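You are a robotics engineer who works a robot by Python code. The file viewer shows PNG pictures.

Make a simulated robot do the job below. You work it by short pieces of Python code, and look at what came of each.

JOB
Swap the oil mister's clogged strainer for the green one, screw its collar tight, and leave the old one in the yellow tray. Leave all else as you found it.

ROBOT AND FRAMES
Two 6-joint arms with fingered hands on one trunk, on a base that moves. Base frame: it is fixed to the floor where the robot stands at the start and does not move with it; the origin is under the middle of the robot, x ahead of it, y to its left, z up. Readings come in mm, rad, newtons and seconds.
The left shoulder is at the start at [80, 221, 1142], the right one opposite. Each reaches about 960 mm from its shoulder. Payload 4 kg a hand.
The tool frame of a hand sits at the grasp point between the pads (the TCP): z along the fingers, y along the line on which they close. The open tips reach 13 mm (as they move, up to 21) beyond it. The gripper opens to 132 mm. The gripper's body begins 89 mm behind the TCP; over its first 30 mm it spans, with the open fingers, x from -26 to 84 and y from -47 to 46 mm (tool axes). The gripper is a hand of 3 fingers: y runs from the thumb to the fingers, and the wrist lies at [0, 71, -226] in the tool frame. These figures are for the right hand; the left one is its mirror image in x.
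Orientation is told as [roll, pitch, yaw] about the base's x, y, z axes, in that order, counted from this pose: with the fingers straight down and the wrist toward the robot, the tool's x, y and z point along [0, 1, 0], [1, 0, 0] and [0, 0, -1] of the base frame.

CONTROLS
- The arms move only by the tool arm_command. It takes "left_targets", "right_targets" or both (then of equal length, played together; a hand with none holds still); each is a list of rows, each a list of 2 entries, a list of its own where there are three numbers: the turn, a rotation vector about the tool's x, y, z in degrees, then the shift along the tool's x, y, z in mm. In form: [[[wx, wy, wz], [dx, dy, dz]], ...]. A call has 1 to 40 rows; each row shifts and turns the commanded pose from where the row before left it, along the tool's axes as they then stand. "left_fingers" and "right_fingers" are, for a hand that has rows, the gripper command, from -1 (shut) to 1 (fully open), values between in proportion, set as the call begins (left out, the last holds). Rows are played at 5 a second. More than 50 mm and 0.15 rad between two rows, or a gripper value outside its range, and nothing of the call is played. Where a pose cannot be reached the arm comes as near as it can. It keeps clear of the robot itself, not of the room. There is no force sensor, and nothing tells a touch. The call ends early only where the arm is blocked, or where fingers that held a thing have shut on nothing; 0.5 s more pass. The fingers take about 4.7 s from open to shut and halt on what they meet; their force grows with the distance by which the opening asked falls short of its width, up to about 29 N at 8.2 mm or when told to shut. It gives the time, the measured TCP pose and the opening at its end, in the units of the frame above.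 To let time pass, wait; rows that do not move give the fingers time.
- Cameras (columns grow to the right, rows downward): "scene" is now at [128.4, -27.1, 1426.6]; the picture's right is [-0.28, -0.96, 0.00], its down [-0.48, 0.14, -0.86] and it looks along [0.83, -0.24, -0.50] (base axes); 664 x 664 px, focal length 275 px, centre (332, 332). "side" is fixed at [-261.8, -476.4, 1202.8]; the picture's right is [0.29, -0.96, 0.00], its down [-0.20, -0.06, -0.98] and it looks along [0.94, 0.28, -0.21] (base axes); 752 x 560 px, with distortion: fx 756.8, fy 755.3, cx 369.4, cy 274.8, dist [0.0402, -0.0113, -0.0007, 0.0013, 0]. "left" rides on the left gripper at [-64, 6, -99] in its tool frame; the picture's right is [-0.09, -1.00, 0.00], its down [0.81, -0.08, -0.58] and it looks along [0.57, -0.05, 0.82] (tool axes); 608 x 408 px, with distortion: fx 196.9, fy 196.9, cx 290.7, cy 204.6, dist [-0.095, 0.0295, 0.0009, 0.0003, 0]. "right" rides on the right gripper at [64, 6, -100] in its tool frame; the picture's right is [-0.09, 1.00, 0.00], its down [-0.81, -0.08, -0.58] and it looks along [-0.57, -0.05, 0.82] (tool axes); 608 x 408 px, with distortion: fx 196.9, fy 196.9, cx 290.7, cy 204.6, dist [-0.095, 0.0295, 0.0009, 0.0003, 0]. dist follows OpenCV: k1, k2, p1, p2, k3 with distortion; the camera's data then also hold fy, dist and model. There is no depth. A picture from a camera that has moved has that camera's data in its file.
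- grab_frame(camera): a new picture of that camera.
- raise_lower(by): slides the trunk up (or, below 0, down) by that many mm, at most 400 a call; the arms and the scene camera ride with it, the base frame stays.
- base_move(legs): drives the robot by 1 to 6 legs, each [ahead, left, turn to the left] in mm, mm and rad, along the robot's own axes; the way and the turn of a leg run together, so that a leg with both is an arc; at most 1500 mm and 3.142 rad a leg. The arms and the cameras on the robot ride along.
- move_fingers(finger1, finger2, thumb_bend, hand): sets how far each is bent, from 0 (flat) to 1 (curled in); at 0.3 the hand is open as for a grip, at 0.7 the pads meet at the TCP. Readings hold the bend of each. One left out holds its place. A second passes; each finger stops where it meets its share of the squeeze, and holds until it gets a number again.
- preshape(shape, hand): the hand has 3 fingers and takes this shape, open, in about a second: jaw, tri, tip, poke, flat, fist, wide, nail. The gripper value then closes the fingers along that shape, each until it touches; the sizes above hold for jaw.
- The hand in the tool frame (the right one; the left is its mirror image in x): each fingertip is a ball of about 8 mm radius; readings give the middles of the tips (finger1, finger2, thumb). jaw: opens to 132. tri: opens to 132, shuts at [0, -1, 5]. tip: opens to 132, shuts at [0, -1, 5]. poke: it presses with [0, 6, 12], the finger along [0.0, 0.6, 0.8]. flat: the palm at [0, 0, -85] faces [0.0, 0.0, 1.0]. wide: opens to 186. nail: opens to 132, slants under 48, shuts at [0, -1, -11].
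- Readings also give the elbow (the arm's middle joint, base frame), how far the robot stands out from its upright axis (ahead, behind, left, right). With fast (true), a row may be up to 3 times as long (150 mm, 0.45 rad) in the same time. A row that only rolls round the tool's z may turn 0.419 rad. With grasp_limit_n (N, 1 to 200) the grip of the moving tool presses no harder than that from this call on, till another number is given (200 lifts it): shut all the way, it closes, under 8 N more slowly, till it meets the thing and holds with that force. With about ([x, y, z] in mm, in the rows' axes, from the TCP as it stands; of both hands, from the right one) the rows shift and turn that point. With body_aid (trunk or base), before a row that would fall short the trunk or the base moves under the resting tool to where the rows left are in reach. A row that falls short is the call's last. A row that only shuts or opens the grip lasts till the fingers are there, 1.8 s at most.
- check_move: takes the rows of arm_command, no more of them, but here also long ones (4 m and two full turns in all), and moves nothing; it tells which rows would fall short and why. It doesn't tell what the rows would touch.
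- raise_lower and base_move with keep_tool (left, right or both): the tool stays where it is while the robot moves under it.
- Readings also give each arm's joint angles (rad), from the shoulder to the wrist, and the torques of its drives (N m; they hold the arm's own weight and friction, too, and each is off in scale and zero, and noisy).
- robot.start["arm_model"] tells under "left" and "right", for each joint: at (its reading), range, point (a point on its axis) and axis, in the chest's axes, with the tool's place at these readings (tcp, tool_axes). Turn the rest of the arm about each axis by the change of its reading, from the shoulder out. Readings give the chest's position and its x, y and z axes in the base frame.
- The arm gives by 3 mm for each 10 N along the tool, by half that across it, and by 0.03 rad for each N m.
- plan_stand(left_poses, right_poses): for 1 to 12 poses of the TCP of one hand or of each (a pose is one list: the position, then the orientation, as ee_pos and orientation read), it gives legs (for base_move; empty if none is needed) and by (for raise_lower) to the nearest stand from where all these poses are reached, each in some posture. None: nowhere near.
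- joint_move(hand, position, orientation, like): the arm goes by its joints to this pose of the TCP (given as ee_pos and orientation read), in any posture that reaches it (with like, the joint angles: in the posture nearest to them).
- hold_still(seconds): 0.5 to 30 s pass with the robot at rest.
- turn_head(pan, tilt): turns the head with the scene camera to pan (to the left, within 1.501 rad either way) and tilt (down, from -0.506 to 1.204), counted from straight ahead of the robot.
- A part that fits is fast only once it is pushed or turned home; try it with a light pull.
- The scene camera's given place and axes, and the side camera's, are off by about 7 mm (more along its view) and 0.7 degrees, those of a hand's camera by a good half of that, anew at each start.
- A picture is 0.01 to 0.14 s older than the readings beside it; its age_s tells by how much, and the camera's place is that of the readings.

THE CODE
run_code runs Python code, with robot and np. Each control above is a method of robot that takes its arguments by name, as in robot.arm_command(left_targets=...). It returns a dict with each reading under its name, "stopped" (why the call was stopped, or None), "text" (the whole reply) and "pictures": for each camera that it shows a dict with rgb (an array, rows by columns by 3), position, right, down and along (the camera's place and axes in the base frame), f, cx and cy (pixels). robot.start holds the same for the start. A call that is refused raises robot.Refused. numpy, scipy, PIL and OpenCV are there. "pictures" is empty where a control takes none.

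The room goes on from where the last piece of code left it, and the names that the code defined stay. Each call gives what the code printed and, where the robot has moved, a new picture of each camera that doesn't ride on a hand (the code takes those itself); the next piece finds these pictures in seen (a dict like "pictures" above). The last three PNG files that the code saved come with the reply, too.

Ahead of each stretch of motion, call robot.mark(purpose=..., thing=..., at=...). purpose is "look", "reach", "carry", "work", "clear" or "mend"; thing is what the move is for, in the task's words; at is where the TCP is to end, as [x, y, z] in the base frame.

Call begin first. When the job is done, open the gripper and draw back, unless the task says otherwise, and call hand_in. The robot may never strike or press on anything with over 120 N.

Request:
begin()

```text
The code runs in /workdir/runs/start0.
time_s: 0.0
left_ee_pos: [727.5, 221.6, 628.8]
left_orientation: [0.0, -0.5, 0.0]
left_width: 132.0
left_shape: jaw
left_bend: [0.3, 0.3, 0.3]
left_fingertips: [[-12.1, 73.3, 4.7], [11.8, 73.9, 4.9], [0.4, -75.1, 3.8]]
left_joint angles: [0.0, 0.642, 0.0, 1.033, 0.0, -1.871, 0.0]
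left_joint torques: [-0.25, 21.77, -0.05, 9.2, 0.05, 0.21, 0.11]
left_elbow: [335.1, 220.7, 865.4]
right_ee_pos: [248.4, -231.1, 1212.7]
right_orientation: [0.0, 0.002, 0.0]
right_width: 131.7
right_shape: jaw
right_bend: [0.3, 0.3, 0.3]
right_fingertips: [[11.8, 73.6, 5.2], [-11.9, 74.3, 4.5], [0.1, -75.3, 4.6]]
right_joint angles: [0.047, 1.424, 0.0, 2.25, 0.031, 1.913, -0.024]
right_joint torques: [1.39, 15.55, 0.4, -1.07, -0.28, -0.43, 0.07]
right_elbow: [453.4, -239.3, 1124.4]
trunk travel left (down, up): [-395.0, 445.0]
robot x, y, heading: [-0.2, -3.0, 0.002]
stands out: [807.0, 290.0, 292.0, 296.0]
chest position: [4.1, 0.1, 1141.8]
chest axes: [[1.0, 0.0, -0.0033], [0.0, 1.0, 0.0001], [0.0033, -0.0001, 1.0]]
head pan, tilt: [-0.281, 0.524]
at 0 s; pictures: scene, side
```

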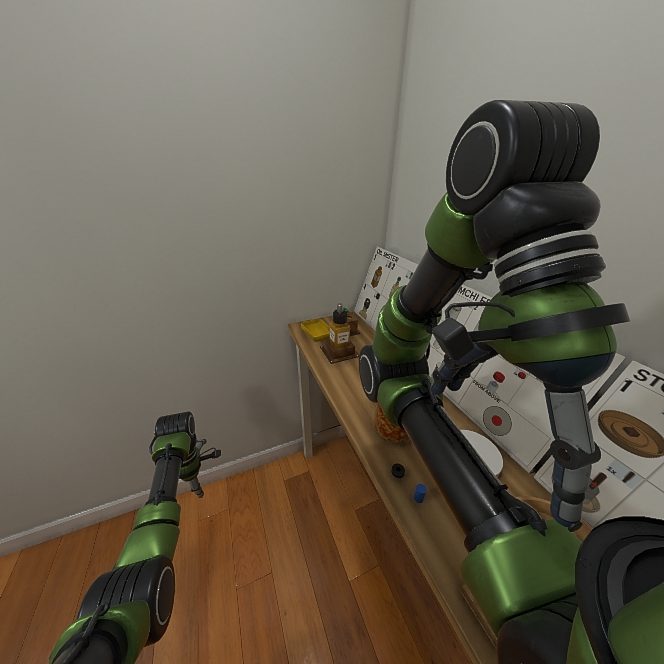

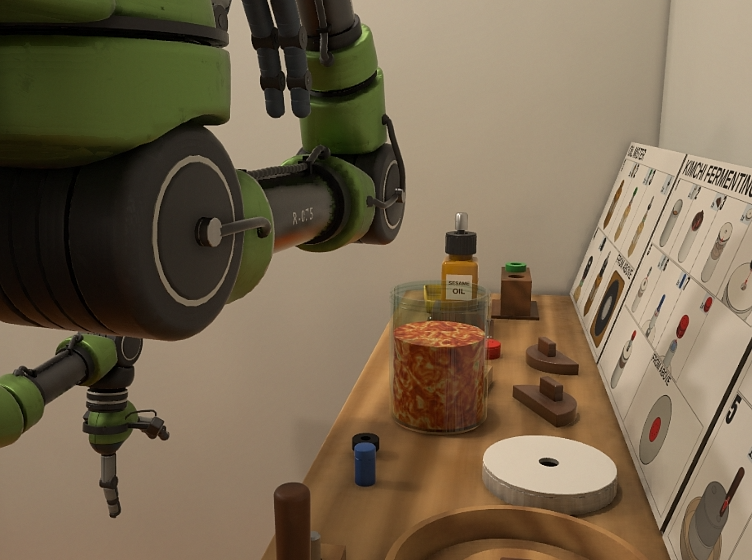

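```python
from PIL import Image
import cv2, json
print(robot.start.keys())
for k,v in robot.start.items():
    if k not in ('pictures','text'): print(k, v)
def crop(pic, box, scale, name):
    im = Image.fromarray(pic['rgb']).crop(box)
    im = im.resize((int(im.width*scale), int(im.height*scale)), Image.LANCZOS)
    im.save(name)
P=robot.start['pictures']
for c in P: print(c,{k:v for k,v in P[c].items() if k!='rgb'})
crop(P['scene'],(270,230,450,410),5,'a.png')
crop(P['side'],(400,130,752,400),3,'b.png')
```

```text
dict_keys(['stopped', 'text', 'time_s', 'left_ee_pos', 'left_orientation', 'left_width', 'left_shape', 'left_bend', 'left_fingertips', 'left_joint angles', 'left_joint torques', 'left_elbow', 'right_ee_pos', 'right_orientation', 'right_width', 'right_shape', 'right_bend', 'right_fingertips', 'right_joint angles', 'right_joint torques', 'right_elbow', 'trunk travel left (down, up)', 'robot x, y, heading', 'stands out', 'chest position', 'chest axes', 'head pan, tilt', 'pictures', 'arm_model'])
stopped None
time_s 0.0
left_ee_pos [727.5, 221.6, 628.8]
left_orientation [0.0, -0.5, 0.0]
left_width 132.0
left_shape jaw
left_bend [0.3, 0.3, 0.3]
left_fingertips [[-12.1, 73.3, 4.7], [11.8, 73.9, 4.9], [0.4, -75.1, 3.8]]
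left_joint angles [0.0, 0.642, 0.0, 1.033, 0.0, -1.871, 0.0]
left_joint torques [-0.25, 21.77, -0.05, 9.2, 0.05, 0.21, 0.11]
left_elbow [335.1, 220.7, 865.4]
right_ee_pos [248.4, -231.1, 1212.7]
right_orientation [0.0, 0.002, 0.0]
right_width 131.7
right_shape jaw
right_bend [0.3, 0.3, 0.3]
right_fingertips [[11.8, 73.6, 5.2], [-11.9, 74.3, 4.5], [0.1, -75.3, 4.6]]
right_joint angles [0.047, 1.424, 0.0, 2.25, 0.031, 1.913, -0.024]
right_joint torques [1.39, 15.55, 0.4, -1.07, -0.28, -0.43, 0.07]
right_elbow [453.4, -239.3, 1124.4]
trunk travel left (down, up) [-395.0, 445.0]
robot x, y, heading [-0.2, -3.0, 0.002]
stands out [807.0, 290.0, 292.0, 296.0]
chest position [4.1, 0.1, 1141.8]
chest axes [[1.0, 0.0, -0.0033], [0.0, 1.0, 0.0001], [0.0033, -0.0001, 1.0]]
head pan, tilt [-0.281, 0.524]
arm_model {'left': {'at': [0.0, 0.64246, 0.0, 1.03358, 0.0, -1.87187, 0.00017], 'range': [[-1.8675, 1.8675], [-1.15192, 2.16421], [0.0, 0.0], [0.03491, 2.56563], [-2.86234, 2.86234], [-2.00713, 2.00713], [-3.00197, 3.00197]], 'point': [[75.9, 220.9, 104.0], [76.2, 220.9, 0.4], [143.9, 220.9, -89.5], [332.2, 220.9, -276.3], [445.1, 220.9, -302.1], [676.3, 220.9, -276.9], [662.9, 220.9, -345.6]], 'axis': [[-0.0033, 0.0001, 1.0], [0.0, -1.0, 0.0001], [0.0, 0.0, 0.0], [0.0, -1.0, 0.0001], [-0.9941, -0.0001, -0.1084], [0.0, -1.0, 0.0001], [0.1913, 0.0001, 0.9815]], 'slides': [False, False, False, False, False, False, False], 'tcp': [723.7, 220.9, -508.5], 'tool_axes': [[-0.0001, 1.0, -0.0001], [0.8748, 0.0002, 0.4844], [0.4844, 0.0, -0.8748]]}, 'right': {'at': [0.04712, 1.42454, 0.0, 2.24973, 0.03194, 1.9134, -0.02531], 'range': [[-1.8675, 1.8675], [-1.15192, 2.16421], [0.0, 0.0], [0.03491, 2.56563], [-2.86234, 2.86234], [-2.00713, 2.00713], [-3.00197, 3.00197]], 'point': [[75.9, -220.7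, 104.0], [76.2, -220.7, 0.4], [187.4, -226.0, -15.6], [452.4, -238.5, -15.5], [429.1, -237.4, 98.0], [310.5, -231.8, 298.0], [265.8, -231.8, 244.1]], 'axis': [[0.0033, -0.0001, -1.0], [-0.0471, -0.9989, -0.0001], [0.0, 0.0, 0.0], [-0.0471, -0.9989, -0.0001], [-0.5101, 0.024, 0.8598], [-0.0196, -0.9997, 0.0163], [-0.6385, 0.0, -0.7696]], 'slides': [False, False, False, False, False, False, False], 'tcp': [241.0, -231.8, 72.0], 'tool_axes': [[0.0001, 1.0, -0.0001], [1.0, -0.0001, 0.0056], [0.0056, -0.0001, -1.0]]}}
scene {'position': array([ 128.4,  -27.1, 1426.6]), 'right': array([-2.768e-01, -9.609e-01,  9.000e-04]), 'down': array([-0.4841,  0.1387, -0.864 ]), 'along': array([ 0.8301, -0.2396, -0.5035]), 'f': 274.6, 'cx': 332.0, 'cy': 332.0, 'age_s': 0.041}
right {'position': array([ 254.1, -168.6, 1311.7]), 'right': array([ 0.9958, -0.0917, -0.0021]), 'down': array([-0.0738, -0.8151,  0.5747]), 'along': array([-0.0544, -0.5721, -0.8184]), 'f': 196.9, 'cx': 290.7, 'cy': 204.6, 'fy': 196.9, 'dist': array([-0.095 ,  0.0295,  0.0009,  0.0003,  0.    ]), 'model': 'radial', 'age_s': 0.033}
left {'position': array([685.8, 156.8, 720.4]), 'right': array([-0.8747, -0.0919, -0.476 ]), 'down': array([-0.3417,  0.8133,  0.471 ]), 'along': array([ 0.3438,  0.5746, -0.7428]), 'f': 196.9, 'cx': 290.7, 'cy': 204.6, 'fy': 196.9, 'dist': array([-0.095 ,  0.0295,  0.0009,  0.0003,  0.    ]), 'model': 'radial', 'age_s': 0.049}
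side {'position': array([-261.8, -476.4, 1202.8]), 'right': array([ 0.2908, -0.9568,  0.    ]), 'down': array([-0.1989, -0.0605, -0.9781]), 'along': array([ 0.9359,  0.2845, -0.2079]), 'f': 756.8, 'cx': 369.4, 'cy': 274.8, 'fy': 755.3, 'dist': array([ 0.0402, -0.0113, -0.0007,  0.0013,  0.    ]), 'model': 'radial', 'age_s': 0.053}
at 0 s; pictures: a.png, b.png
```

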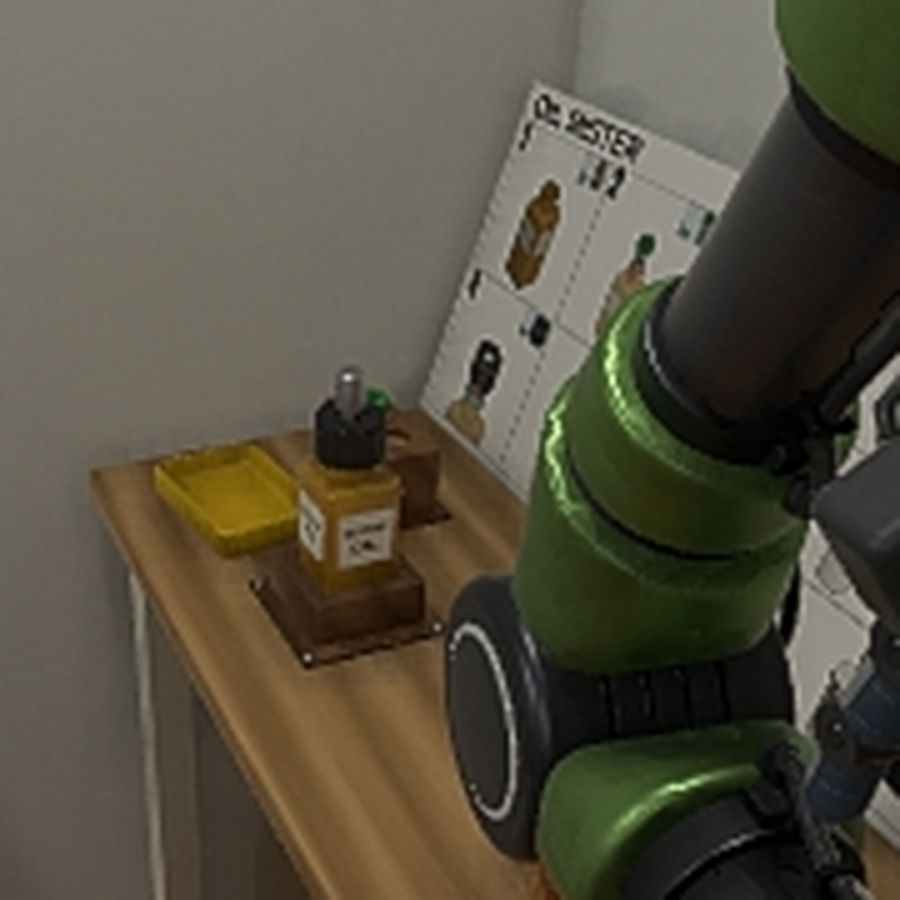

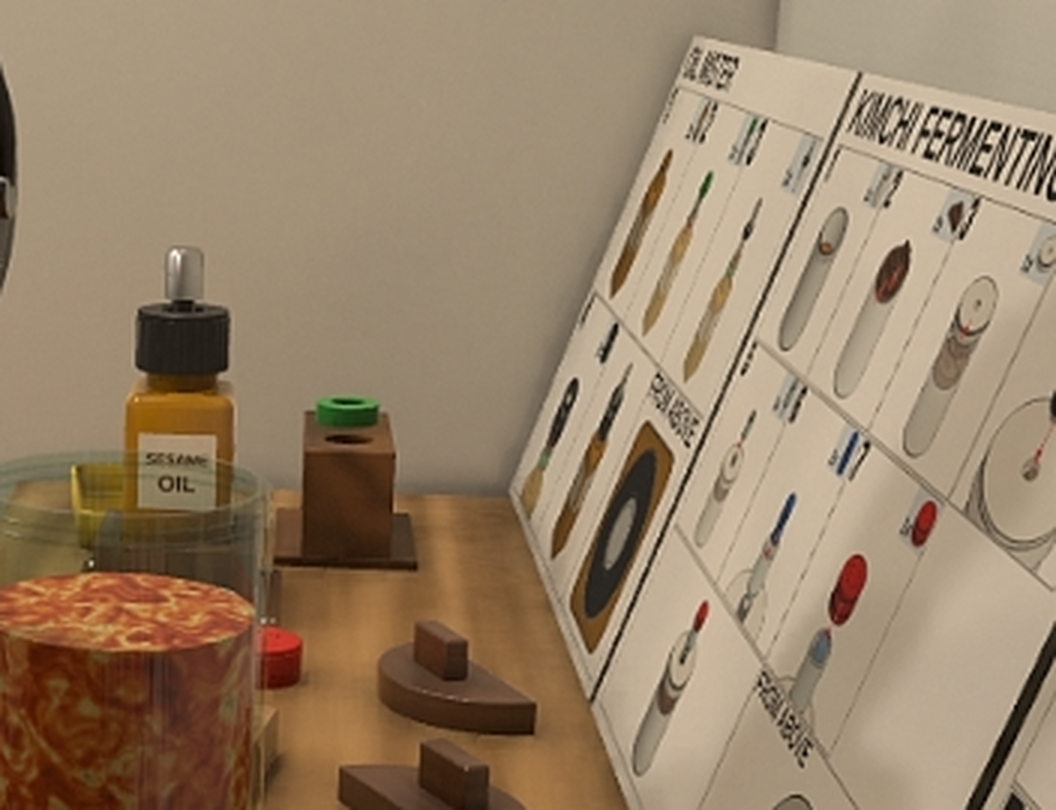

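```python
def ray(pic,u,v):
    fx=pic['f']; fy=pic.get('fy',fx)
    if 'dist' in pic:
        K=np.array([[fx,0,pic['cx']],[0,fy,pic['cy']],[0,0,1]])
        p=cv2.undistortPointsIter(np.array([[[u,v]]],float),K,np.array(pic['dist'],float),None,None,(3,100,1e-9))[0,0]
        x,y=p
    else:
        x=(u-pic['cx'])/fx; y=(v-pic['cy'])/fy
    d=np.array(pic['right'])*x+np.array(pic['down'])*y+np.array(pic['along'])
    return np.array(pic['position'],float), d/np.linalg.norm(d)
def tri(*obs):
    A=np.zeros((3,3));b=np.zeros(3);R=[]
    for pic,u,v in obs:
        o,d=ray(pic,u,v);M=np.eye(3)-np.outer(d,d);A+=M;b+=M@o;R.append((o,M))
    p=np.linalg.solve(A,b)
    return p.round(1),[round(float(np.linalg.norm(M@(p-o))),1) for o,M in R]
def onz(pic,u,v,z):
    o,d=ray(pic,u,v); return (o+d*(z-o[2])/d[2]).round(1)
def proj(pic,p):
    q=np.array(p,float)-np.array(pic['position'])
    x=q@np.array(pic['right']);y=q@np.array(pic['down']);z=q@np.array(pic['along'])
    x=x/z;y=y/z
    if 'dist' in pic:
        k1,k2,p1,p2,k3=pic['dist'];r2=x*x+y*y;c=1+k1*r2+k2*r2*r2+k3*r2**3
        x,y=x*c+2*p1*x*y+p2*(r2+2*x*x),y*c+p1*(r2+2*y*y)+2*p2*x*y
    return np.array([pic['cx']+pic['f']*x,pic['cy']+pic.get('fy',pic['f'])*y]).T
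S,D=P['scene'],P['side']
print('top',tri((S,339.6,304),(D,461.7,212.3)))
print('green',tri((S,270+376/5,230+398/5),(D,400+347/3,130+404/3)))
print('card top',tri((S,270+535/5,230+82/5),(D,400+695/3,130+37/3)))
print('card bot',tri((S,270+421/5,230+405/5),(D,400+511/3,130+494/3)))
print('black ring',tri((S,398,469),(D,366,438)))
print('blue top',tri((S,421,488),(D,365,446)))
for z in (760,780,800):
    print(z,onz(S,288.5,324,z),onz(S,480,660,z),onz(S,400,527,z),onz(D,263,558,z),onz(D,390,322,z))
print('leg',onz(S,308,457,0),'wall',onz(S,0,556,0),onz(S,300,452,0))
Image.fromarray(P['right']['rgb']).resize((1216,816)).save('a.png')
Image.fromarray(P['left']['rgb']).resize((1216,816)).save('b.png')
```

```text
top (array([ 901.8, -274.4, 1055.5]), [2.9, 2.9])
green (array([1058.6, -346.5,  950. ]), [6.9, 6.9])
card top (array([1190.9, -524.9, 1156.3]), [5.1, 5.1])
card bot (array([1190.9, -436.7,  871.1]), [5.9, 5.9])
black ring (array([ 434.6, -262.1,  876.6]), [1.3, 1.3])
blue top (array([ 376.5, -278.7,  895.3]), [0.9, 0.9])
760 [1365.6 -154.5  760. ] [ 173.  -284.1  760. ] [ 377.8 -253.3  760. ] [ 372.8 -170.3  760. ] [1271.3  -57.2  760. ]
780 [1328.5 -150.6  780. ] [ 171.6 -276.4  780. ] [ 370.3 -246.6  780. ] [ 344.1 -184.2  780. ] [1202.   -76.1  780. ]
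800 [1291.4 -146.8  800. ] [ 170.3 -268.7  800. ] [ 362.8 -239.8  800. ] [ 315.5 -198.   800. ] [1132.8  -95.1  800. ]
leg [1136.7 -174.2    0. ] wall [1036.5 1194.2    0. ] [1182.  -135.6    0. ]
at 0 s; pictures: a.png, b.png
```

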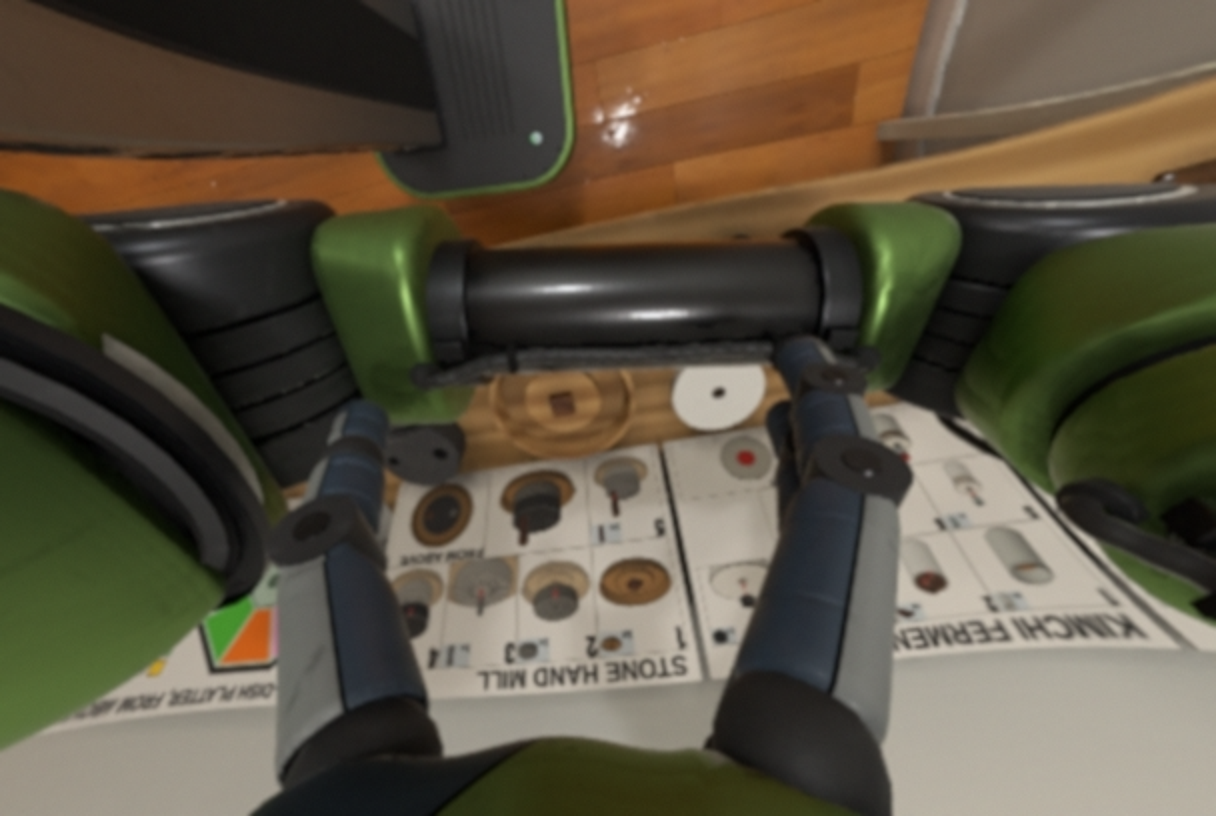

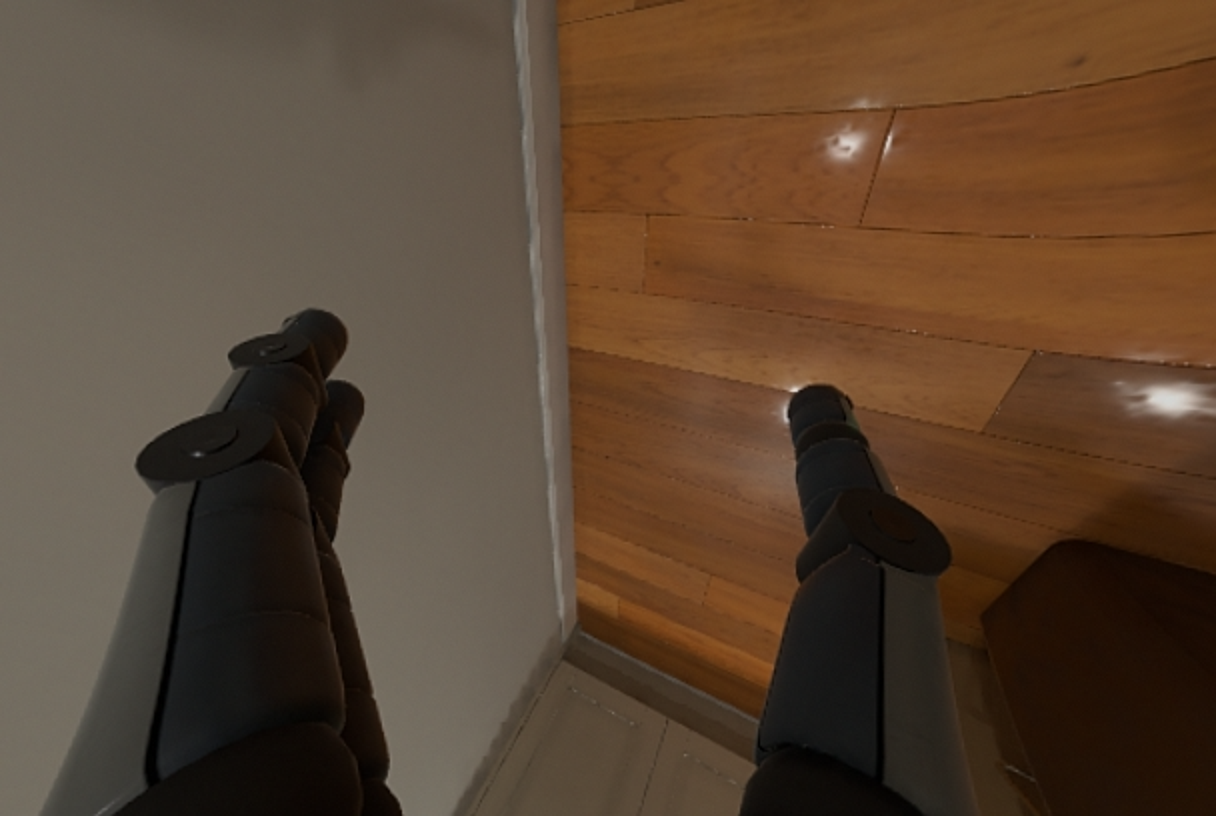

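```python
from scipy.spatial.transform import Rotation as Rot
from scipy.optimize import least_squares
for z in (855,865,875):
    print(z,onz(S,288.5,324,z),onz(S,480,660,z),onz(S,400,527,z),onz(D,263,558,z),onz(D,390,322,z))
    print('   card foot',onz(D,570,294,z),onz(D,662,558,z), 'tray',onz(S,270+155/5,230+458/5,z+20),onz(S,270+245/5,230+443/5,z+20),onz(S,270+220/5,230+530/5,z+20))
Rr=P['right']
print('base corner',onz(Rr,565/2,170/2,200),onz(Rr,420/2,195/2,200),onz(Rr,565/2,0,200))
print('edge',onz(Rr,500/2,247/2,865),onz(Rr,880/2,165/2,865))
AM=robot.start['arm_model']
def fk_chest(hand,q):
    m=AM[hand]; T=np.eye(4); pts=[]
    for i in range(7):
        a=np.array(m['axis'][i]); p=np.array(m['point'][i])
        pts.append((T@np.r_[p,1])[:3])
        if np.linalg.norm(a)<0.5: continue
        R=Rot.from_rotvec(a/np.linalg.norm(a)*(q[i]-m['at'][i])).as_matrix()
        Ti=np.eye(4);Ti[:3,:3]=R;Ti[:3,3]=p-R@p
        T=T@Ti
    return (T@np.r_[m['tcp'],1])[:3], T[:3,:3]@np.array(m['tool_axes']).T, np.array(pts)
R0=np.array([[0,1,0],[1,0,0],[0,0,-1.]]).T
def Rof(o): return Rot.from_euler('xyz',o).as_matrix()@R0
def oof(R): return Rot.from_matrix(R@R0.T).as_euler('xyz')
print(Rof([0,-0.5,0]).T.round(3))
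crop(S,(150,380,560,664),3,'a.png')
crop(D,(410,195,560,335),7,'b.png')
```

```text
855 [1189.3 -136.3  855. ] [ 166.6 -247.5  855. ] [ 342.2 -221.1  855. ] [ 236.6 -236.   855. ] [ 942.3 -147.1  855. ]
   card foot [1244.1 -431.1  855. ] [ 331.1 -539.5  855. ] tray [1158.9 -186.9  875. ] [1164.7 -267.3  875. ] [1027.4 -213.7  875. ]
865 [1170.7 -134.4  865. ] [ 166.  -243.6  865. ] [ 338.5 -217.7  865. ] [ 222.3 -242.9  865. ] [ 907.7 -156.6  865. ]
   card foot [1200.8 -432.4  865. ] [ 314.1 -537.7  865. ] tray [1140.2 -184.   885. ] [1145.9 -262.9  885. ] [1011.1 -210.3  885. ]
875 [1152.2 -132.5  875. ] [ 165.3 -239.8  875. ] [ 334.7 -214.3  875. ] [ 208.  -249.8  875. ] [ 873.1 -166.1  875. ]
   card foot [1157.5 -433.7  875. ] [ 297.  -535.8  875. ] tray [1121.5 -181.1  895. ] [1127.2 -258.6  895. ] [ 994.8 -206.9  895. ]
base corner [ 206.  -220.6  200. ] [-172.1 -236.4  200. ] [241.5  96.1 200. ]
edge [ 155.6 -257.   865. ] [ 553.3 -206.7  865. ]
[[ 0.     1.     0.   ]
 [ 0.878  0.     0.479]
 [ 0.479  0.    -0.878]]
at 0 s; pictures: a.png, b.png
```

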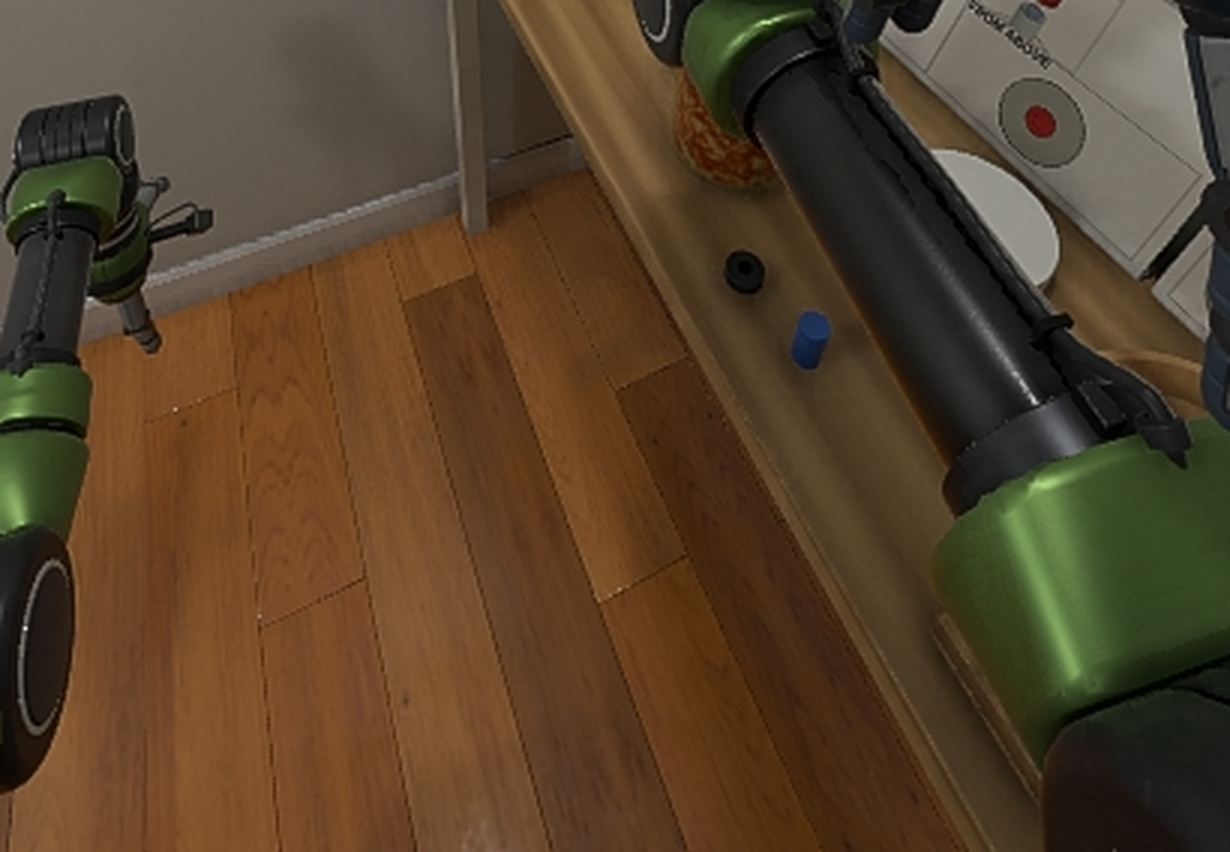

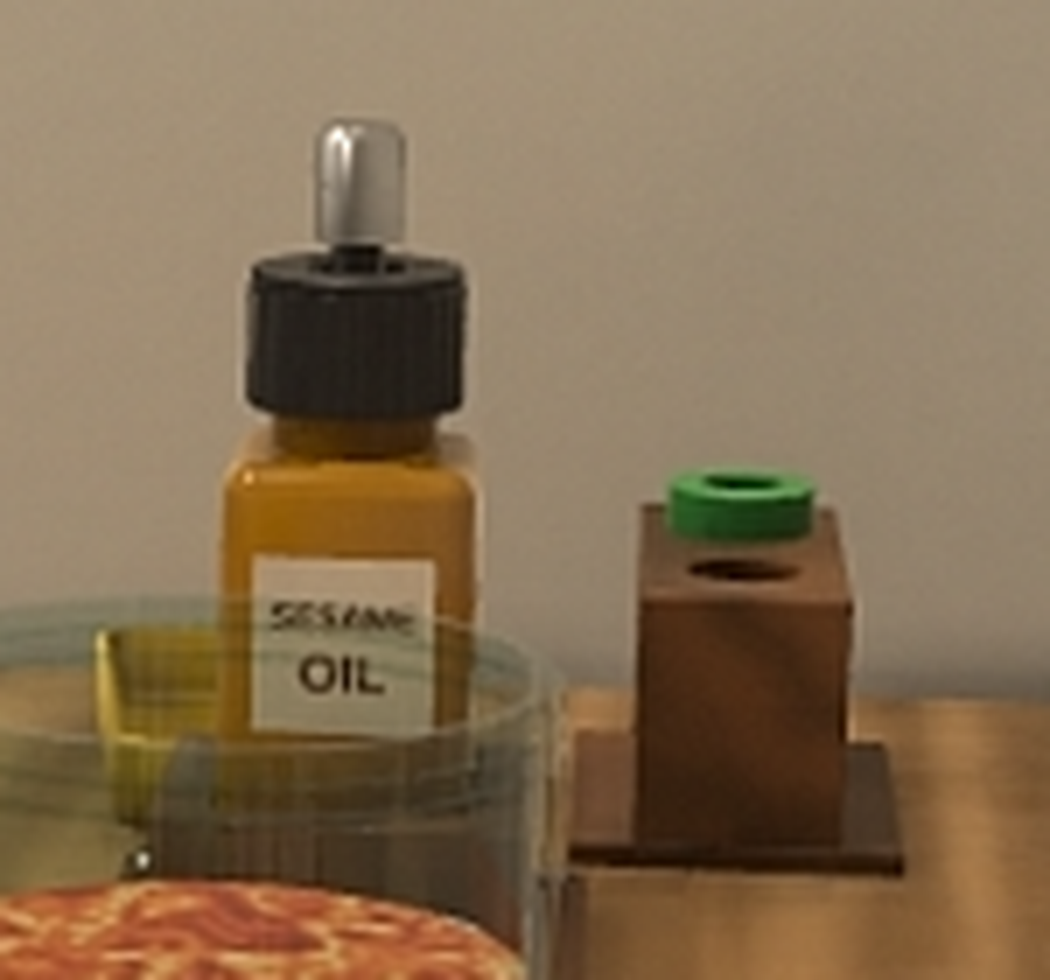

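```python
TH=np.radians(6.5); U=np.array([np.cos(TH),np.sin(TH),0]); V=np.array([-np.sin(TH),np.cos(TH),0]); Z=np.array([0,0,1.])
M0=np.array([902,-274,0.])
def room(u,v,z): return M0+u*U+v*V+z*Z
def toroom(p): q=np.array(p)-M0; return np.stack([q@U,q@V,q@Z],-1).round(0)
def Rz(a): return Rot.from_rotvec([0,0,a]).as_matrix()
def fk(hand,q,st):
    c,Rc=st; p,R,pts=fk_chest(hand,q); return c+Rc@p,Rc@R,c+pts@Rc.T
IDX=[0,1,3,4,5,6]
def ik(hand,p,R,q0,st):
    rg=np.array(AM[hand]['range'])[IDX]
    def f(x):
        q=np.zeros(7);q[IDX]=x; pp,RR,_=fk(hand,q,st)
        return np.r_[pp-p,300*Rot.from_matrix(RR@R.T).as_rotvec()]
    r=least_squares(f,np.clip(np.array(q0,float)[IDX],rg[:,0]+1e-3,rg[:,1]-1e-3),bounds=(rg[:,0],rg[:,1]),max_nfev=40,xtol=1e-5,ftol=1e-5)
    q=np.zeros(7);q[IDX]=r.x
    return q,np.linalg.norm(r.fun),min((r.x-rg[:,0]).min(),(rg[:,1]-r.x).min())
def stand(x,y,h,up): return (np.array([x,y,1141.8+up])+Rz(h)@np.array([4,0,0]),Rz(h))
import time;t=time.time()
for (u,v,hd,up) in [(-260,440,-55,150),(-260,440,-55,250),(-260,440,-55,350)]:
    b=room(u,v,0);h=np.radians(hd)+TH;st=stand(b[0],b[1],h,up)
    print(u,v,hd,up,b.round())
    for sgn in (1,-1):
        q=np.array([0,1.0,0,1.2,0,-1.9,0]) 
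        for a in range(0,181,30):
            q,e,m=ik('right',room(0,0,1010),Rof([0,0,h+np.radians(sgn*a)]),q,st)
            print('  ',sgn*a,q.round(2),round(e,1),round(m,2),toroom(fk('right',q,st)[2][3]))
print(time.time()-t)
```

```text
-260 440 -55 150 [594. 134.   0.]
   0 [-0.39  1.33  0.    0.03  0.29 -2.01  0.53] 197.9 0.0 [ -80.   47. 1242.]
   30 [-0.4   1.32  0.    0.03 -0.09 -2.01 -0.17] 205.7 0.0 [ -79.   50. 1237.]
   60 [-0.43  1.35  0.    0.03 -0.43 -2.01 -0.8 ] 187.4 0.0 [ -72.   58. 1249.]
   90 [-0.5   1.39  0.    0.03 -0.64 -2.01 -1.24] 176.3 0.0 [ -58.   81. 1265.]
   120 [-0.55  1.41  0.    0.03 -0.72 -1.86 -1.63] 198.9 0.0 [ -50.   97. 1272.]
   150 [-0.54  1.43  0.    0.03 -0.62 -1.6  -2.08] 226.6 0.0 [ -52.   92. 1277.]
   180 [-0.47  1.45  0.    0.03 -0.34 -1.38 -2.63] 247.4 0.0 [ -62.   72. 1284.]
   0 [-0.39  1.33  0.    0.03  0.29 -2.01  0.53] 197.9 0.0 [ -80.   47. 1242.]
   -30 [-0.34  1.38  0.    0.03  0.56 -2.01  1.05] 178.0 0.0 [ -90.   28. 1258.]
   -60 [-0.26  1.41  0.    0.03  0.71 -1.99  1.44] 185.7 0.0 [-107.    5. 1271.]
   -90 [-0.25  1.42  0.    0.03  0.69 -1.72  1.86] 213.8 0.0 [-109.    3. 1275.]
   -120 [-0.29  1.44  0.    0.03  0.5  -1.47  2.35] 239.0 0.0 [ -99.   14. 1281.]
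   -150 [-0.37  1.45  0.    0.03  0.11 -1.32  2.98] 252.4 0.0 [ -81.   39. 1286.]
   -180 [-0.25  1.44  0.    0.03  0.16 -1.28  3.  ] 287.7 0.0 [-1.10e+02  1.00e+00  1.28e+03]
-260 440 -55 250 [594. 134.   0.]
   0 [-0.37  1.21  0.    0.03  0.26 -2.01  0.43] 146.4 0.0 [ -92.   45. 1296.]
   30 [-0.41  1.2   0.    0.03 -0.08 -2.01 -0.14] 149.6 0.0 [ -85.   57. 1293.]
   60 [-0.46  1.22  0.    0.03 -0.4  -2.01 -0.67] 143.4 0.0 [ -74.   72. 1301.]
   90 [-0.53  1.24  0.    0.03 -0.62 -1.96 -1.09] 154.5 0.0 [ -61.   95. 1309.]
   120 [-0.56  1.24  0.    0.03 -0.71 -1.72 -1.5 ] 181.3 0.0 [ -57.  104. 1308.]
   150 [-0.55  1.25  0.    0.03 -0.66 -1.43 -1.94] 209.9 0.0 [ -58.  100. 1310.]
   180 [-0.48  1.26  0.    0.03 -0.38 -1.18 -2.54] 231.8 0.0 [ -67.   78. 1315.]
   0 [-0.37  1.21  0.    0.03  0.26 -2.01  0.43] 146.4 0.0 [ -92.   45. 1296.]
   -30 [-0.3   1.24  0.    0.03  0.53 -2.01  0.9 ] 145.2 0.0 [-105.   23. 1307.]
   -60 [-0.25  1.24  0.    0.03  0.69 -1.84  1.31] 168.0 0.0 [-116.    8. 1308.]
   -90 [-0.24  1.24  0.    0.03  0.71 -1.57  1.72] 196.6 0.0 [-118.    6. 1308.]
   -120 [-0.28  1.25  0.    0.03  0.55 -1.29  2.23] 222.9 0.0 [-109.   16. 1312.]
   -150 [-0.37  1.26  0.    0.03  0.13 -1.1   2.95] 237.3 0.0 [ -88.   43. 1316.]
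   -180 [-0.24  1.24  0.    0.03  0.22 -1.05  3.  ] 269.4 0.0 [-119.    5. 1307.]
-260 440 -55 350 [594. 134.   0.]
   0 [-0.35  1.11  0.    0.03  0.24 -2.01  0.35] 100.5 0.0 [-106.   45. 1359.]
   30 [-0.42  1.1   0.    0.03 -0.07 -2.01 -0.11] 98.0 0.0 [ -94.   65. 1357.]
   60 [-0.48  1.1   0.    0.03 -0.37 -1.96 -0.56] 106.0 0.0 [ -82.   86. 1358.]
   90 [-0.54  1.09  0.    0.03 -0.59 -1.79 -0.97] 125.1 0.0 [ -75.  104. 1354.]
   120 [-0.57  1.08  0.    0.03 -0.72 -1.54 -1.36] 151.4 0.0 [ -72.  114. 1350.]
   150 [-0.56  1.08  0.    0.03 -0.72 -1.25 -1.79] 179.9 0.0 [ -74.  112. 1348.]
   180 [-0.49  1.08  0.    0.03 -0.46 -0.95 -2.42] 202.4 0.0 [ -83.   90. 1350.]
   0 [-0.35  1.11  0.    0.03  0.24 -2.01  0.35] 100.5 0.0 [-106.   45. 1359.]
   -30 [-0.29  1.1   0.    0.03  0.5  -1.88  0.78] 114.9 0.0 [-120.   28. 1356.]
   -60 [-0.24  1.09  0.    0.03  0.68 -1.67  1.18] 138.3 0.0 [-131.   18. 1352.]
   -90 [-0.23  1.08  0.    0.03  0.74 -1.39  1.57] 166.6 0.0 [-135.   15. 1349.]
   -120 [-0.27  1.08  0.    0.03  0.63 -1.08  2.08] 193.1 0.0 [-126.   25. 1349.]
   -150 [-0.37  1.08  0.    0.03  0.16 -0.85  2.9 ] 208.1 0.0 [-104.   53. 1352.]
   -180 [-0.24  1.05  0.    0.03  0.27 -0.78  3.  ] 237.1 0.0 [-136.   20. 1340.]
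0.9653966426849365
at 0 s; pictures: none, as the robot has not moved
```

```python
def ik_multi(hand,p,R,st,q0=None):
    c,Rc=st; m=AM[hand]
    w=Rc.T@(p+R@np.array([0,71,-226.])-c)-np.array(m['point'][1])
    q1=np.arctan2(w[1],w[0])*(1 if hand=='left' else -1)
    r=np.hypot(w[0],w[1]);d=np.hypot(r,w[2]);a,b=376.8,344.1
    ce=np.clip((d*d-a*a-b*b)/(2*a*b),-1,1);e=np.arccos(ce)
    up=np.arctan2(r,-w[2])-np.arctan2(b*np.sin(e),a+b*np.cos(e))
    q2=up-0.104;q4=e+0.211
    q=np.array([q1,q2,0,q4,0,0,0])
    _,Rw,_=fk_chest(hand,q)
    out=[]
    for s in ([0,-1.3,0],[0.6,-1.3,1.8],[-0.6,-1.3,-1.8],[2.4,1.3,1.2],[-2.4,1.3,-1.2]):
        q[4:]=s
        qq,e,mg=ik(hand,p,R,q,st)
        if e<1 and not any(np.abs(qq-o[0]).max()<0.05 for o in out): out.append((qq,mg))
    return out
t=time.time()
for up in (300,400,440):
  for r in (480,560,620):
    st=stand(0,0,0,up);s=''
    for a in range(-180,181,20):
        o=ik_multi('right',np.array([80+r,-221,1005.]),Rof([0,0,np.radians(a)]),st)
        A=[m for q,m in o if q[5]<0]
        s+=(' %3d'%(100*A[0]) if A else '   .')
    print(up,r,s)
print(time.time()-t)
```

```text
300 480    .  20  41  25   7   .   .   .   .   .   .   .   .   .   7  25  41  20   .
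300 560    .  21  50  34  17   .   .   .   .   .   .   .   .   .  17  35  50  21   .
300 620    .  23  59  44  27  11   .   .   0   .   0   .   .  11  27  44  58  23   .
400 480    .  28  65  47  27   7   .   .   .   .   .   .   .   7  27  47  65  28   .
400 560    .  29  67  56  37  19   4   .   .   .   .   .   4  19  37  56  67  29   .
400 620    .  31  72  66  50  36   .   .   .   .   .   .   .  36  50  66  72  31   .
440 480    .  31  71  56  36  16   .   .   .   .   .   .   .  16  36  56  71  31   .
440 560    .  32  73  65  46  29  16   8   0  13   0   8  16  29  46  65  73  32   .
440 620    .  35  79  77  59   .   .   .   .   .   .   .   .   .  59  77  79  35   .
28.11825180053711
at 0 s; pictures: none, as the robot has not moved
```

```python
L=P['left']
for z in (0,200,400,500):
    print(z,[onz(L,u,v,z) for u,v in [(490,308),(533,271),(607,282),(500,400)]])
print('cab',onz(L,290,314,0),onz(L,378,360,0),'wall',onz(L,282,100,0),onz(L,286,250,0), toroom(onz(L,282,100,0)),toroom(onz(L,286,250,0)))
b=room(-215,549,0);h=np.radians(-70)+TH;print(b,h)
for name,pic in (('a.png',S),('b.png',L)):
    im=pic['rgb'].copy()
    for a in np.linspace(0,2*np.pi,80):
        p=b+400*np.array([np.cos(a),np.sin(a),0])
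        if (p-pic['position'])@pic['along']>200:
            cv2.circle(im,tuple(int(x) for x in proj(pic,p)),2,(0,255,255),-1)
    Image.fromarray(im).save(name)
```

```text
0 [array([103.3, 832.3,   0. ]), array([123.2, 603.8,   0. ]), array([ 20.6, 559.9,   0. ]), array([-232.7, 1373.7,    0. ])]
200 [array([265. , 644.7, 200. ]), array([279.4, 479.7, 200. ]), array([205.3, 448. , 200. ]), array([  22.3, 1035.9,  200. ])]
400 [array([426.7, 457.2, 400. ]), array([435.6, 355.6, 400. ]), array([389.9, 336.1, 400. ]), array([277.3, 698. , 400. ])]
500 [array([507.6, 363.4, 500. ]), array([513.7, 293.6, 500. ]), array([482.3, 280.1, 500. ]), array([404.8, 529.1, 500. ])]
cab [ 917.8 1741.7    0. ] [ 237.7 1685.9    0. ] wall [1105.7  255.9    0. ] [1016.5 1042.6    0. ] [262. 503.   0.] [ 263. 1295.    0.]
[626.23348667 247.13225781   0.        ] -1.1082840750163991
at 0 s; pictures: a.png, b.png
```

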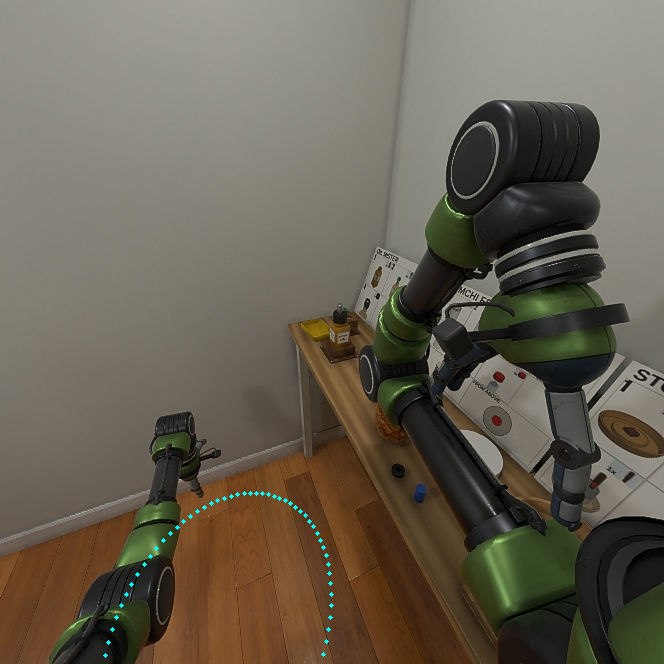

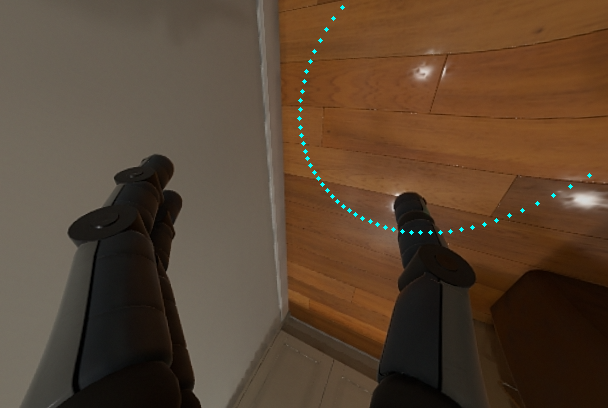

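```python
LOG=[]
def show(r,hand='left'):
    global last
    last=r; LOG.append({k:v for k,v in r.items() if k!='pictures'})
    print('t',r.get('time_s'),'stopped',r['stopped'])
    for k in ('ee_pos','orientation','width','joint angles','joint torques','fingertips'):
        print(' ',k,r.get(hand+'_'+k))
    print('  trunk',r.get('trunk travel left (down, up)'),'base',r.get('robot x, y, heading'))
def st_of(r): return (np.array(r['chest position']),np.array(r['chest axes']).T)
def pose(r,hand='left'): return np.array(r[hand+'_ee_pos']),Rof(r[hand+'_orientation'])
def rows_of(p0,Ra,poses):
    rows=[];p=np.array(p0,float);R=Ra
    for pn,Rn in poses:
        rows.append([np.degrees(Rot.from_matrix(R.T@Rn).as_rotvec()).round(4).tolist(),(R.T@(pn-p)).round(3).tolist()]);p,R=np.array(pn,float),Rn
    return rows
robot.mark(purpose='reach',thing="oil mister's collar",at=[902,-274,1010])
r=robot.raise_lower(by=400);show(r)
st=st_of(r)
Rw=Rof([0,0,np.radians(-22-115)])
pw=np.array([520,45,1130.])
print(ik_multi('left',pw,Rw,st))
```

```text
t 5.4 stopped None
  ee_pos [728.9, 219.8, 1027.9]
  orientation [0.0, -0.5, 0.0]
  width 132.0
  joint angles [0.0, 0.642, 0.0, 1.031, 0.0, -1.869, 0.0]
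  joint torques [-0.58, 21.81, 0.17, 9.26, -0.01, 0.07, 0.21]
  fingertips [[-12.1, 73.3, 4.7], [11.8, 73.9, 4.9], [0.4, -75.1, 3.8]]
  trunk [-795.0, 45.0] base [-0.2, -3.0, 0.002]
[(array([-0.52871629,  0.28964555,  0.        ,  1.880677  , -0.69616718,
       -1.85417065, -2.17382707]), np.float64(0.1529593508351308)), (array([-0.52874907,  0.28960547,  0.        ,  1.88061094,  2.44538478,
        1.85417264,  0.96767345]), np.float64(0.15295735709331404))]
at 5 s; pictures: scene, side
```

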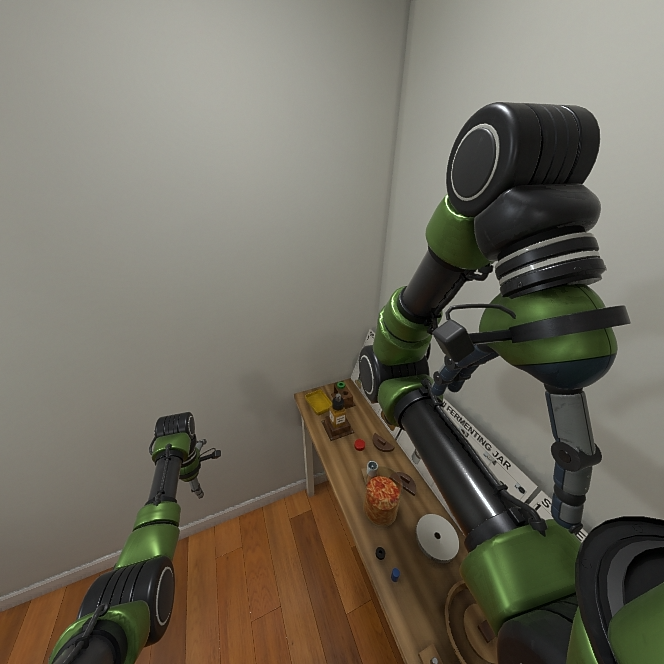

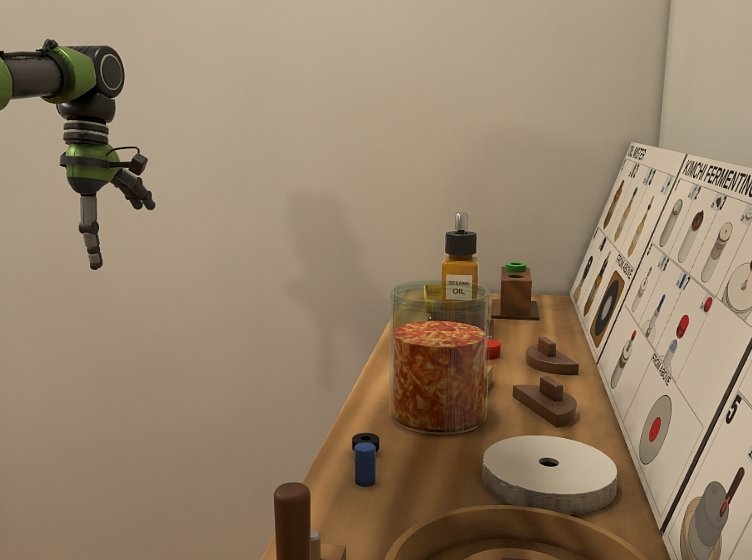

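```python
PICS={'s0':P['scene'],'d0':P['side'],'s1':seen['scene'],'d1':seen['side']}
READ={'1':LOG[-1]}
q0=np.array(r['left_joint angles']);q1=np.array([-0.5287,0.2896,0,1.8807,-0.6962,-1.8542,-2.1738])
p0,Ra=pose(r)
pf,Rf,_=fk('left',q0,st)
N=20;poses=[]
for s in np.linspace(0,1,N+1)[1:]:
    p,R,_=fk('left',q0+(q1-q0)*s,st)
    p=p+(1-s)*(p0-pf); R=Rot.from_rotvec((1-s)*Rot.from_matrix(Ra@Rf.T).as_rotvec()).as_matrix()@R
    poses.append((p,R))
rows=rows_of(p0,Ra,poses)
print([p.round().tolist() for p,_ in poses[::3]],max(np.linalg.norm(x[0]) for x in rows),max(np.linalg.norm(x[1]) for x in rows))
c=robot.check_move(left_targets=rows);print(c['text']);print([k for k in c])
```

```text
[[729.0, 201.0, 1033.0], [719.0, 147.0, 1049.0], [694.0, 100.0, 1063.0], [659.0, 65.0, 1077.0], [617.0, 43.0, 1090.0], [575.0, 36.0, 1104.0], [533.0, 41.0, 1123.0]] 7.582180091504026 19.376634434287084
every row is in reach
left fingertips at the last pose, as now bent (base frame): [[456.0, 4.0, 1127.0], [472.0, -13.0, 1127.0], [573.0, 97.0, 1128.0]]
['stopped', 'text', 'every row is in reach', 'left fingertips at the last pose, as now bent (base frame)', 'pictures']
at 5 s; pictures: scene, side
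```

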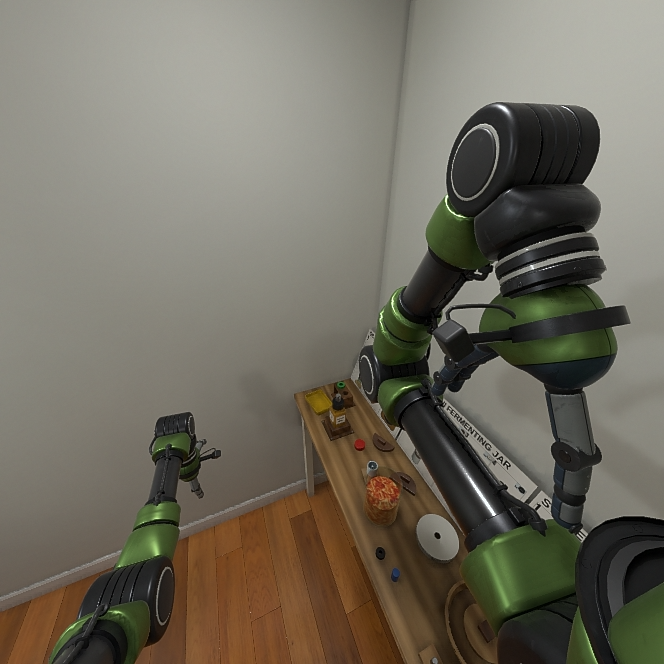

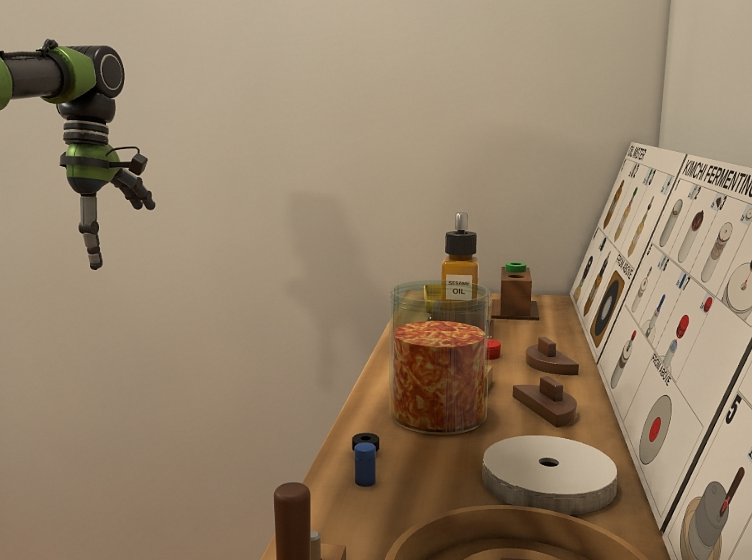

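```python
r=robot.arm_command(left_targets=rows);show(r)
th=-1.108-0.002;d=np.array([626-280,250-110,0.])
db=Rz(-th/2)@d*(th/2)/np.sin(th/2)
r=robot.base_move(legs=[[280,110,0],[float(db[0]),float(db[1]),th]]);show(r)
def grab(cam,key=None):
    g=robot.grab_frame(camera=cam); pic=g['pictures'][cam]
    if key: PICS[key]=pic; READ[key]={k:v for k,v in (g if 'left_ee_pos' in g else last).items() if k!='pictures'}
    return pic
Lp=grab('left','l2');grab('side','d2');grab('scene','s2')
crop(Lp,(0,0,608,408),2.2,'a.png')
```

```text
t 10.6 stopped None
  ee_pos [517.0, 45.6, 1130.8]
  orientation [-0.004, 0.004, -2.388]
  width 132.0
  joint angles [-0.529, 0.283, 0.0, 1.897, -0.703, -1.862, -2.18]
  joint torques [0.26, 13.73, 0.27, 9.35, -0.34, 0.3, 0.06]
  fingertips [[-12.1, 73.3, 4.7], [11.8, 73.9, 4.9], [0.4, -75.1, 3.8]]
  trunk [-795.0, 45.0] base [-0.2, -3.0, 0.002]
t 16.6 stopped None
  ee_pos [905.7, -193.2, 1131.7]
  orientation [-0.004, 0.004, 2.784]
  width 132.0
  joint angles [-0.529, 0.281, 0.0, 1.899, -0.703, -1.862, -2.18]
  joint torques [-0.6, 14.03, 0.22, 8.79, -0.33, 0.48, 0.18]
  fingertips [[-12.1, 73.3, 4.7], [11.8, 73.9, 4.9], [0.4, -75.1, 3.8]]
  trunk [-795.0, 45.0] base [630.6, 250.0, -1.113]
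at 17 s; pictures: scene, side, a.png
```

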